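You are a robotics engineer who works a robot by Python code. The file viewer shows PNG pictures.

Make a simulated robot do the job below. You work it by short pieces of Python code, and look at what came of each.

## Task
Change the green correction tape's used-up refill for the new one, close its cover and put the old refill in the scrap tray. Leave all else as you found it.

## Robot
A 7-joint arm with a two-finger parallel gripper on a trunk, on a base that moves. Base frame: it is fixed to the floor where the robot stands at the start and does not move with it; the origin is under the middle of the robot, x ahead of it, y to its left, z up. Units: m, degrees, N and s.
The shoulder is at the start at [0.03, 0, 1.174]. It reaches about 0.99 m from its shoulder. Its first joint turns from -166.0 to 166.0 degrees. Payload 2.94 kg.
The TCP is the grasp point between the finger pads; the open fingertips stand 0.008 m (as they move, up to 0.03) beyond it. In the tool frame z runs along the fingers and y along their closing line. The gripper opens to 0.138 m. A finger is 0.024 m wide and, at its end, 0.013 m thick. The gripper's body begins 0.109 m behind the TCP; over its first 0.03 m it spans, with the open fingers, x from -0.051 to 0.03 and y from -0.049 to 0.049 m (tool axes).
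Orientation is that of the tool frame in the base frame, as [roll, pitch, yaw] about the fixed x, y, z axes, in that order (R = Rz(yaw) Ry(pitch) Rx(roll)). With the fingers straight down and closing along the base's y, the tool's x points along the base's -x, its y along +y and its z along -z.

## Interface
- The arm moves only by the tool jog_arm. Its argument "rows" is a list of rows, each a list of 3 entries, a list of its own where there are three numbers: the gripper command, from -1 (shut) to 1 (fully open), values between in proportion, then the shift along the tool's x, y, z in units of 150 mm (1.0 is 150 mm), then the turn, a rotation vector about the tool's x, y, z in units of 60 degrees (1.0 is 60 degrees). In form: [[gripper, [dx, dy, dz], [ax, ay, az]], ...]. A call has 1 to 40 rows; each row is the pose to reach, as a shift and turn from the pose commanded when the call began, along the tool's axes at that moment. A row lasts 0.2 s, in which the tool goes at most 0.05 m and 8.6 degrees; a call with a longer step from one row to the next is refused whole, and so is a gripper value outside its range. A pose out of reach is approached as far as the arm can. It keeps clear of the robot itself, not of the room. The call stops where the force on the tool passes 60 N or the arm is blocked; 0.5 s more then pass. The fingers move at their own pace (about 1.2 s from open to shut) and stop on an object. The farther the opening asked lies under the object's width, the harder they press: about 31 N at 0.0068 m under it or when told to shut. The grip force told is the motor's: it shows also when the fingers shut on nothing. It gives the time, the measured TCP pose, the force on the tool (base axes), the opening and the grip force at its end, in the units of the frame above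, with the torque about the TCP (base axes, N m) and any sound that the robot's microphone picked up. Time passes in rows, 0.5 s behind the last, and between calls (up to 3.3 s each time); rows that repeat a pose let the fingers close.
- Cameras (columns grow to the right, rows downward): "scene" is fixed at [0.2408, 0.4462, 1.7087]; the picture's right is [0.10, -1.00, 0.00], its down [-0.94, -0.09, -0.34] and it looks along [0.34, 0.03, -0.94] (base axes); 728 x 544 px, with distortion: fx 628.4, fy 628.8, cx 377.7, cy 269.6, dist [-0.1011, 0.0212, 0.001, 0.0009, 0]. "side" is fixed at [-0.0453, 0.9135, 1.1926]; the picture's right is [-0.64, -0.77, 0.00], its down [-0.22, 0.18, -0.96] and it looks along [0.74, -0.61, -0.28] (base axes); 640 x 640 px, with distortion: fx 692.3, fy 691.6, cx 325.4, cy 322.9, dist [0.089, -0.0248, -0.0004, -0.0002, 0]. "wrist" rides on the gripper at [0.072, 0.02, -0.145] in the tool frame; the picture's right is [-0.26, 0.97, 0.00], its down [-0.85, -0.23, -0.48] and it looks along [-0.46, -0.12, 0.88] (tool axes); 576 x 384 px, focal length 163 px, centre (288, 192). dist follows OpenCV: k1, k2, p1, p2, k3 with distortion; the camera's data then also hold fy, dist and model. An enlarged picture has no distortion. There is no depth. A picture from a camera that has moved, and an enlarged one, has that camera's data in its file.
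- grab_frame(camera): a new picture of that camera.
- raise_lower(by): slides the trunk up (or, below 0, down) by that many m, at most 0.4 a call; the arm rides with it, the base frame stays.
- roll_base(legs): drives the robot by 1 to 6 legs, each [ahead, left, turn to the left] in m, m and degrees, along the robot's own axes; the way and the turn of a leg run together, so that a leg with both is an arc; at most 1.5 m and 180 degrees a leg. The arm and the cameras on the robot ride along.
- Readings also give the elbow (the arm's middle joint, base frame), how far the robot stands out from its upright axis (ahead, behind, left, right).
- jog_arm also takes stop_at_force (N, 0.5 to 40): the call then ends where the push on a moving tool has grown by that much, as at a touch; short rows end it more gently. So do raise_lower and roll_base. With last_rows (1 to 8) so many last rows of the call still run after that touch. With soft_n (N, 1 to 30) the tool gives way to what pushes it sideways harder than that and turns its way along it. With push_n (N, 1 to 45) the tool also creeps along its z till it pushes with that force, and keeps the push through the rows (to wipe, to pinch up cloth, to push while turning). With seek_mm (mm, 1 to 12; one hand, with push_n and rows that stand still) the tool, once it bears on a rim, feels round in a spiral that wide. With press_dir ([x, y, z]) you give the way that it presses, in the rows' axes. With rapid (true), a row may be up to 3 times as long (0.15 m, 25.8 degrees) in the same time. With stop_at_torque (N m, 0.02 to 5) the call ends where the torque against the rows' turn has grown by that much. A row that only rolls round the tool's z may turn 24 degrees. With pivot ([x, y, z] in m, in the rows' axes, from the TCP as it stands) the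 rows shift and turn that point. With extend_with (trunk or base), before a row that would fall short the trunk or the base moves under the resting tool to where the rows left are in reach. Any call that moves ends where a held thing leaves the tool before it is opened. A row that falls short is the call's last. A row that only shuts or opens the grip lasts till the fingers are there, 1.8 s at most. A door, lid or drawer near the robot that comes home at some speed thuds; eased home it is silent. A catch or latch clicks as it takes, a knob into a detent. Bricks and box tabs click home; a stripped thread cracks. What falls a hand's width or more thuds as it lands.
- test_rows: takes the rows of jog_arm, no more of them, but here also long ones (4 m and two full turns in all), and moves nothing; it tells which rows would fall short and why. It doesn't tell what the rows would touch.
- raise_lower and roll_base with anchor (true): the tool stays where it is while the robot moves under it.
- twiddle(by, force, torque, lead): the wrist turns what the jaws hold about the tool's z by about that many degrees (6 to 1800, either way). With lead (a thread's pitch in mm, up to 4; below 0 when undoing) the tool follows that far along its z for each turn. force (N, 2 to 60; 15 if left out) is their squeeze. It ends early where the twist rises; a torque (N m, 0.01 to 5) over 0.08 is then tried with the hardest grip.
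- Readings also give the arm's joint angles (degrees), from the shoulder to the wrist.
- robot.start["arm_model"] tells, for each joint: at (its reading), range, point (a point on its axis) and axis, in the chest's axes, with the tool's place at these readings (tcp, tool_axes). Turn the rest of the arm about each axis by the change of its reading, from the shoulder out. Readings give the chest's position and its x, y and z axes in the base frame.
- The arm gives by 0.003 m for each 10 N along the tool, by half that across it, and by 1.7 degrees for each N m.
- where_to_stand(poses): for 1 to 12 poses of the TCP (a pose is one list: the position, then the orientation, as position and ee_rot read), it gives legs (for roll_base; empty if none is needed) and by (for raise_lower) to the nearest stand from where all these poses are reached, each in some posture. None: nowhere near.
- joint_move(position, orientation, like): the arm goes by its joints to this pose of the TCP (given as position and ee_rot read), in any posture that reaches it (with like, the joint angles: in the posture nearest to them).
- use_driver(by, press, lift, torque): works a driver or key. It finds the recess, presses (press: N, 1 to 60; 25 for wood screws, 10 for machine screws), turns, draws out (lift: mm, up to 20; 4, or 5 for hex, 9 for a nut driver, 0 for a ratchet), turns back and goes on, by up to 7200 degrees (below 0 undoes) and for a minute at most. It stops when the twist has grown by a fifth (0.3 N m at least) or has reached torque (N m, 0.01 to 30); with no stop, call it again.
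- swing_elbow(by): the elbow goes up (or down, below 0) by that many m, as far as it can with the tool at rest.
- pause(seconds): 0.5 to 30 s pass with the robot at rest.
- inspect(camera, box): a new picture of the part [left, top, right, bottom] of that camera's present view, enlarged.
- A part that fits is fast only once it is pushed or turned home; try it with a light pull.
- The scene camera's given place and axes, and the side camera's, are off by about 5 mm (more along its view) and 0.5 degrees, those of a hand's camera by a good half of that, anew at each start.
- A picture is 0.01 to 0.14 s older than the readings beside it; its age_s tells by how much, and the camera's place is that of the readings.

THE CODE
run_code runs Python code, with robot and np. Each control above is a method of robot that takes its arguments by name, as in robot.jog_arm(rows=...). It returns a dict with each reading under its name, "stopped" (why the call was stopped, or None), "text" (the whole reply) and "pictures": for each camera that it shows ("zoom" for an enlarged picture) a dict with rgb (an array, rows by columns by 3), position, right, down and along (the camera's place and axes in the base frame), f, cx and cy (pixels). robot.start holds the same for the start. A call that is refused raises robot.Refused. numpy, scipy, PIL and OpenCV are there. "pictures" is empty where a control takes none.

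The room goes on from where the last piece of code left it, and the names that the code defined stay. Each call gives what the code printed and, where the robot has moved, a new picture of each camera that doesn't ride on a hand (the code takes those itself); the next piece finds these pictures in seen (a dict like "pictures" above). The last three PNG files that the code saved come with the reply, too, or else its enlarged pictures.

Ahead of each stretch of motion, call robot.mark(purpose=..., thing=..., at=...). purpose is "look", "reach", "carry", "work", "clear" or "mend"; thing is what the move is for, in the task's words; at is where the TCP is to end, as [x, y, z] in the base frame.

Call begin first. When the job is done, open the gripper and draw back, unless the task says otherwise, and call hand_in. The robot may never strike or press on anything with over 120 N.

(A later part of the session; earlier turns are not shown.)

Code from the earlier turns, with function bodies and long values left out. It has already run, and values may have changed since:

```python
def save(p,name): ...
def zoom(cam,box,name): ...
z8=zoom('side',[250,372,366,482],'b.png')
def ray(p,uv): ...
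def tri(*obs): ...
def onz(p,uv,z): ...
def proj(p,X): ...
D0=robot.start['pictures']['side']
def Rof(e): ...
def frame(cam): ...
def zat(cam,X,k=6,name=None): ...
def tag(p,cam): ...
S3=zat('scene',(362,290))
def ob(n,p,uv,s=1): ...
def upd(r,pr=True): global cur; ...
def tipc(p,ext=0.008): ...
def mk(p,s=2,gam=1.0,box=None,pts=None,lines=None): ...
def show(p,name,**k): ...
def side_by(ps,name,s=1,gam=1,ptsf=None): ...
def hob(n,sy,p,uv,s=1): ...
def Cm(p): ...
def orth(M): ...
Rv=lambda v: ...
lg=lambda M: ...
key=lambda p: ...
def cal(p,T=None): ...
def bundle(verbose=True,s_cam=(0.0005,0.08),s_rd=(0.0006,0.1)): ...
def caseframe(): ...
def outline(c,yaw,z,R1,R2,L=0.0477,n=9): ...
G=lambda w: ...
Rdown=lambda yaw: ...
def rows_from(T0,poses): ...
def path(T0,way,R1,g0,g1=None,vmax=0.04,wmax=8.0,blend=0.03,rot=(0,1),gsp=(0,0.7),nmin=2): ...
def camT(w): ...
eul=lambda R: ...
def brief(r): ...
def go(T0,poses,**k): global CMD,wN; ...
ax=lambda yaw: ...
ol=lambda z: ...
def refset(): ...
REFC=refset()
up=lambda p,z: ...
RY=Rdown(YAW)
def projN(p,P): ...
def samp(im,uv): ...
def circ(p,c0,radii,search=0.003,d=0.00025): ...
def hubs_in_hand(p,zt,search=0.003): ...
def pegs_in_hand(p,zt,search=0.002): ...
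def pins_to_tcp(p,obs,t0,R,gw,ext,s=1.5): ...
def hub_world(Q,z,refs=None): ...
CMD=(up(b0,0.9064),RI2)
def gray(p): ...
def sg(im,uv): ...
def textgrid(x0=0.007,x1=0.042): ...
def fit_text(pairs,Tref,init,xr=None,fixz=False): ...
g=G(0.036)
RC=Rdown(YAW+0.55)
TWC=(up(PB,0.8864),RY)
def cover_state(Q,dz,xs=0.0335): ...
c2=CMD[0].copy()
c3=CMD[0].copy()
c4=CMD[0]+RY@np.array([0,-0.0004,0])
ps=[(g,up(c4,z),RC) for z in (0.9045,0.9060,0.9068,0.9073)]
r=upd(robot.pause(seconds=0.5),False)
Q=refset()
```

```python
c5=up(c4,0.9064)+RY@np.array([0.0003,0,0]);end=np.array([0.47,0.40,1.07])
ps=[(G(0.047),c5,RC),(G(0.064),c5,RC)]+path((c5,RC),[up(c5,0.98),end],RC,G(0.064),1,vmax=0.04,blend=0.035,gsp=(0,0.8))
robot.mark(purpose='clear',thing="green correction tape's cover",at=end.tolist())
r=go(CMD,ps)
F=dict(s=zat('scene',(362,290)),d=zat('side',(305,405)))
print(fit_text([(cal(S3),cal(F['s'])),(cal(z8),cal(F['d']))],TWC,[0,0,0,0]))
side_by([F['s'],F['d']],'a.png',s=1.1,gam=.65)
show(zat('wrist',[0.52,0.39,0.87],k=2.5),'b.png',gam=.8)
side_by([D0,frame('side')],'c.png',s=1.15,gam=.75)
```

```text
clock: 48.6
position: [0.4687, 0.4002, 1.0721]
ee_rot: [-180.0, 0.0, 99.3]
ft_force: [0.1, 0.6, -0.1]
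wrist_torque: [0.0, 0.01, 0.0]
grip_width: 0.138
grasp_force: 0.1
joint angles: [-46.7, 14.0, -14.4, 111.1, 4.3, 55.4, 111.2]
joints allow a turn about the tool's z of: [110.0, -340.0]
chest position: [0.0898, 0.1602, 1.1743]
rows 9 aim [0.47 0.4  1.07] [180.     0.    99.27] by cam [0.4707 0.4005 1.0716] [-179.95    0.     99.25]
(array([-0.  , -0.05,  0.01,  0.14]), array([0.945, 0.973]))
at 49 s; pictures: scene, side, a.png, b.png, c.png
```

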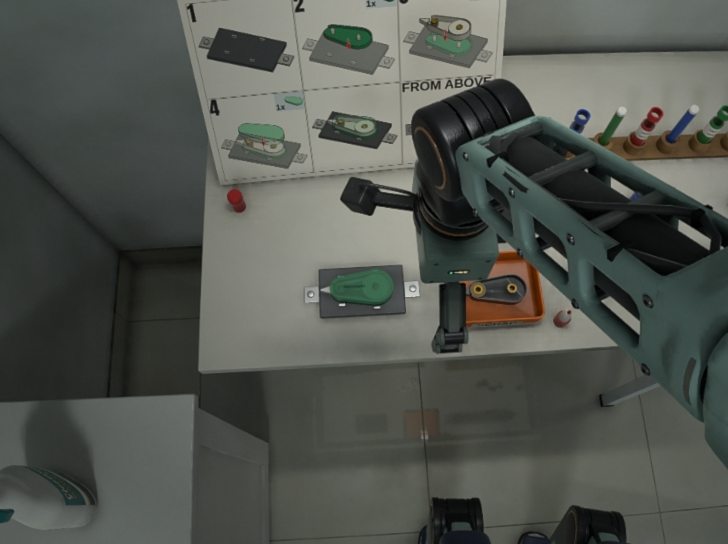

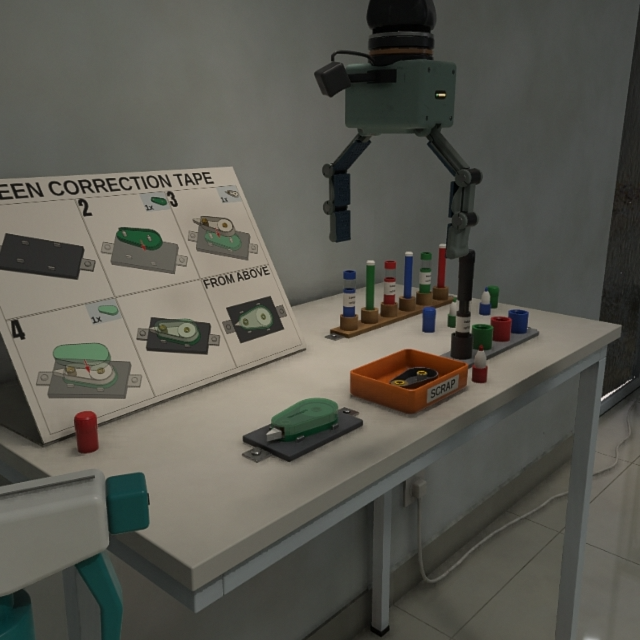

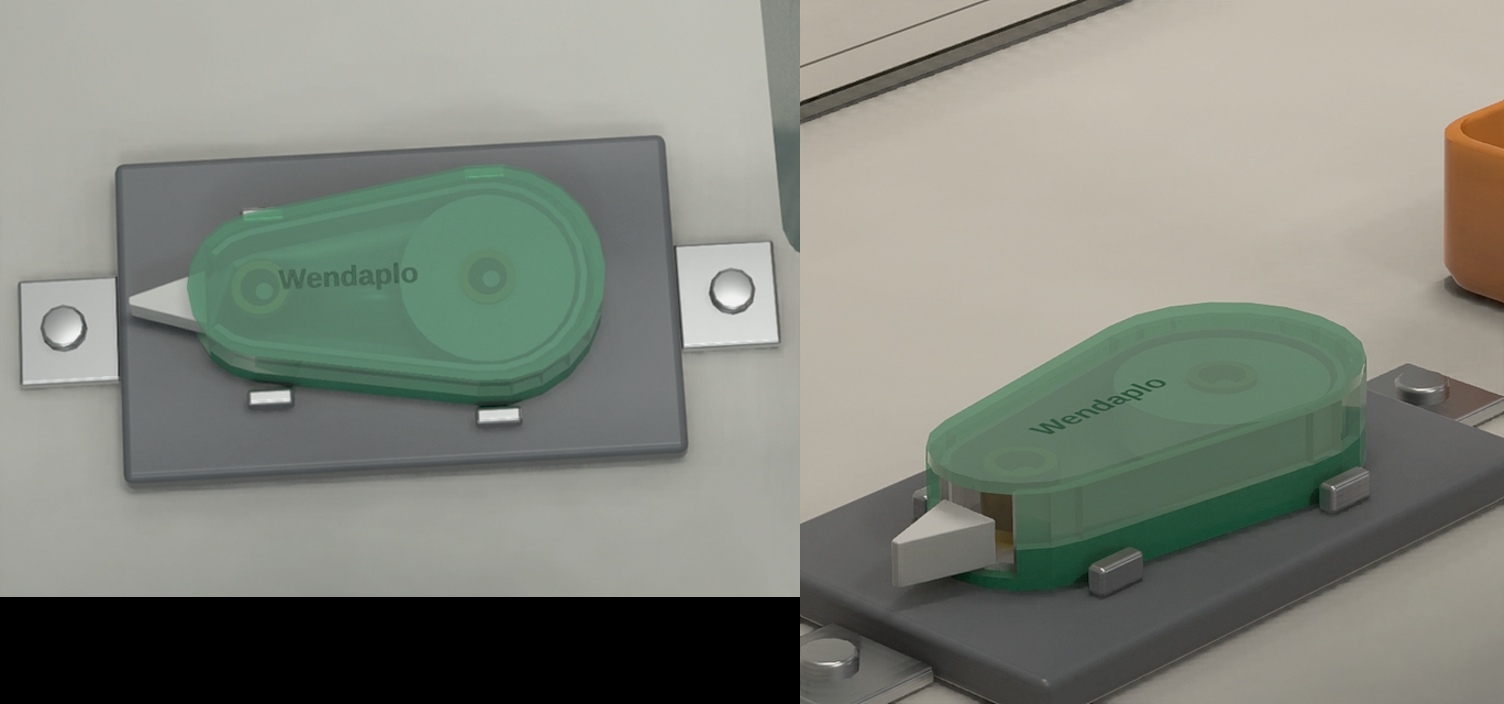

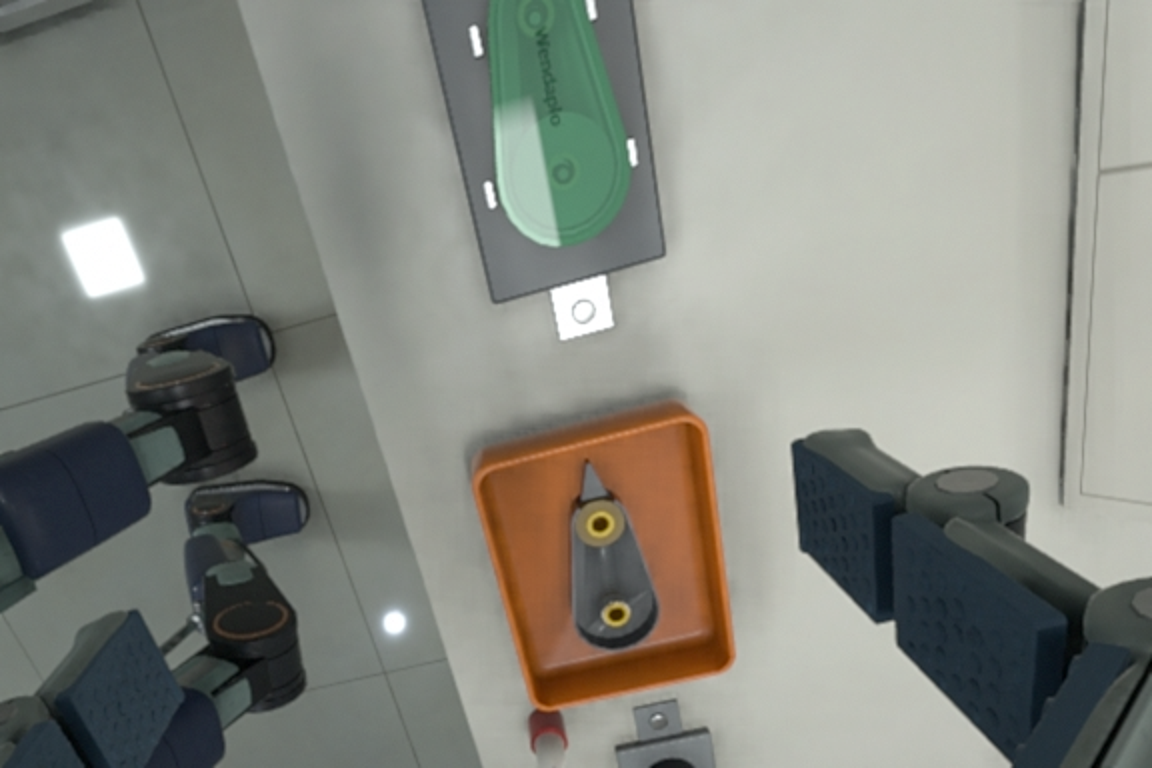

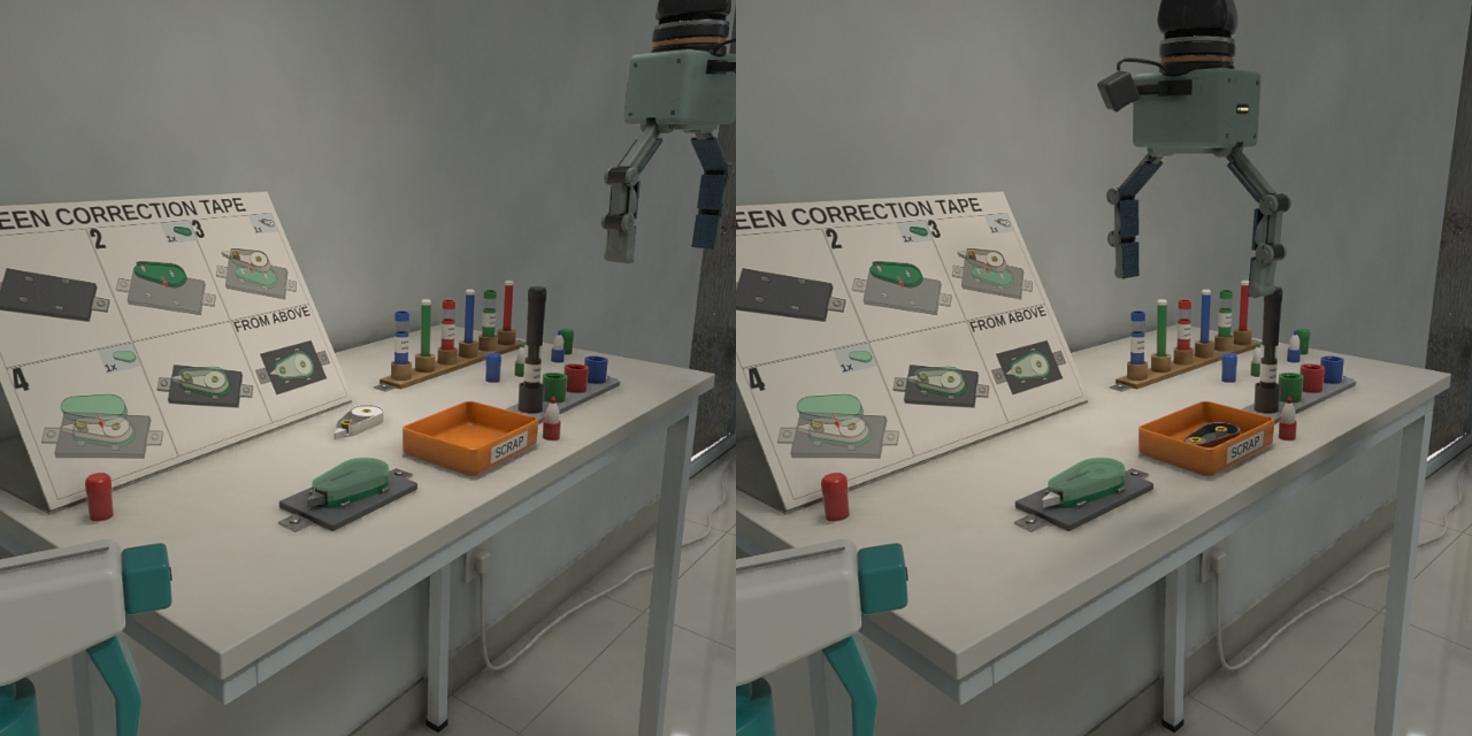

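Request:
hand_in()

```text
Handed in.
```

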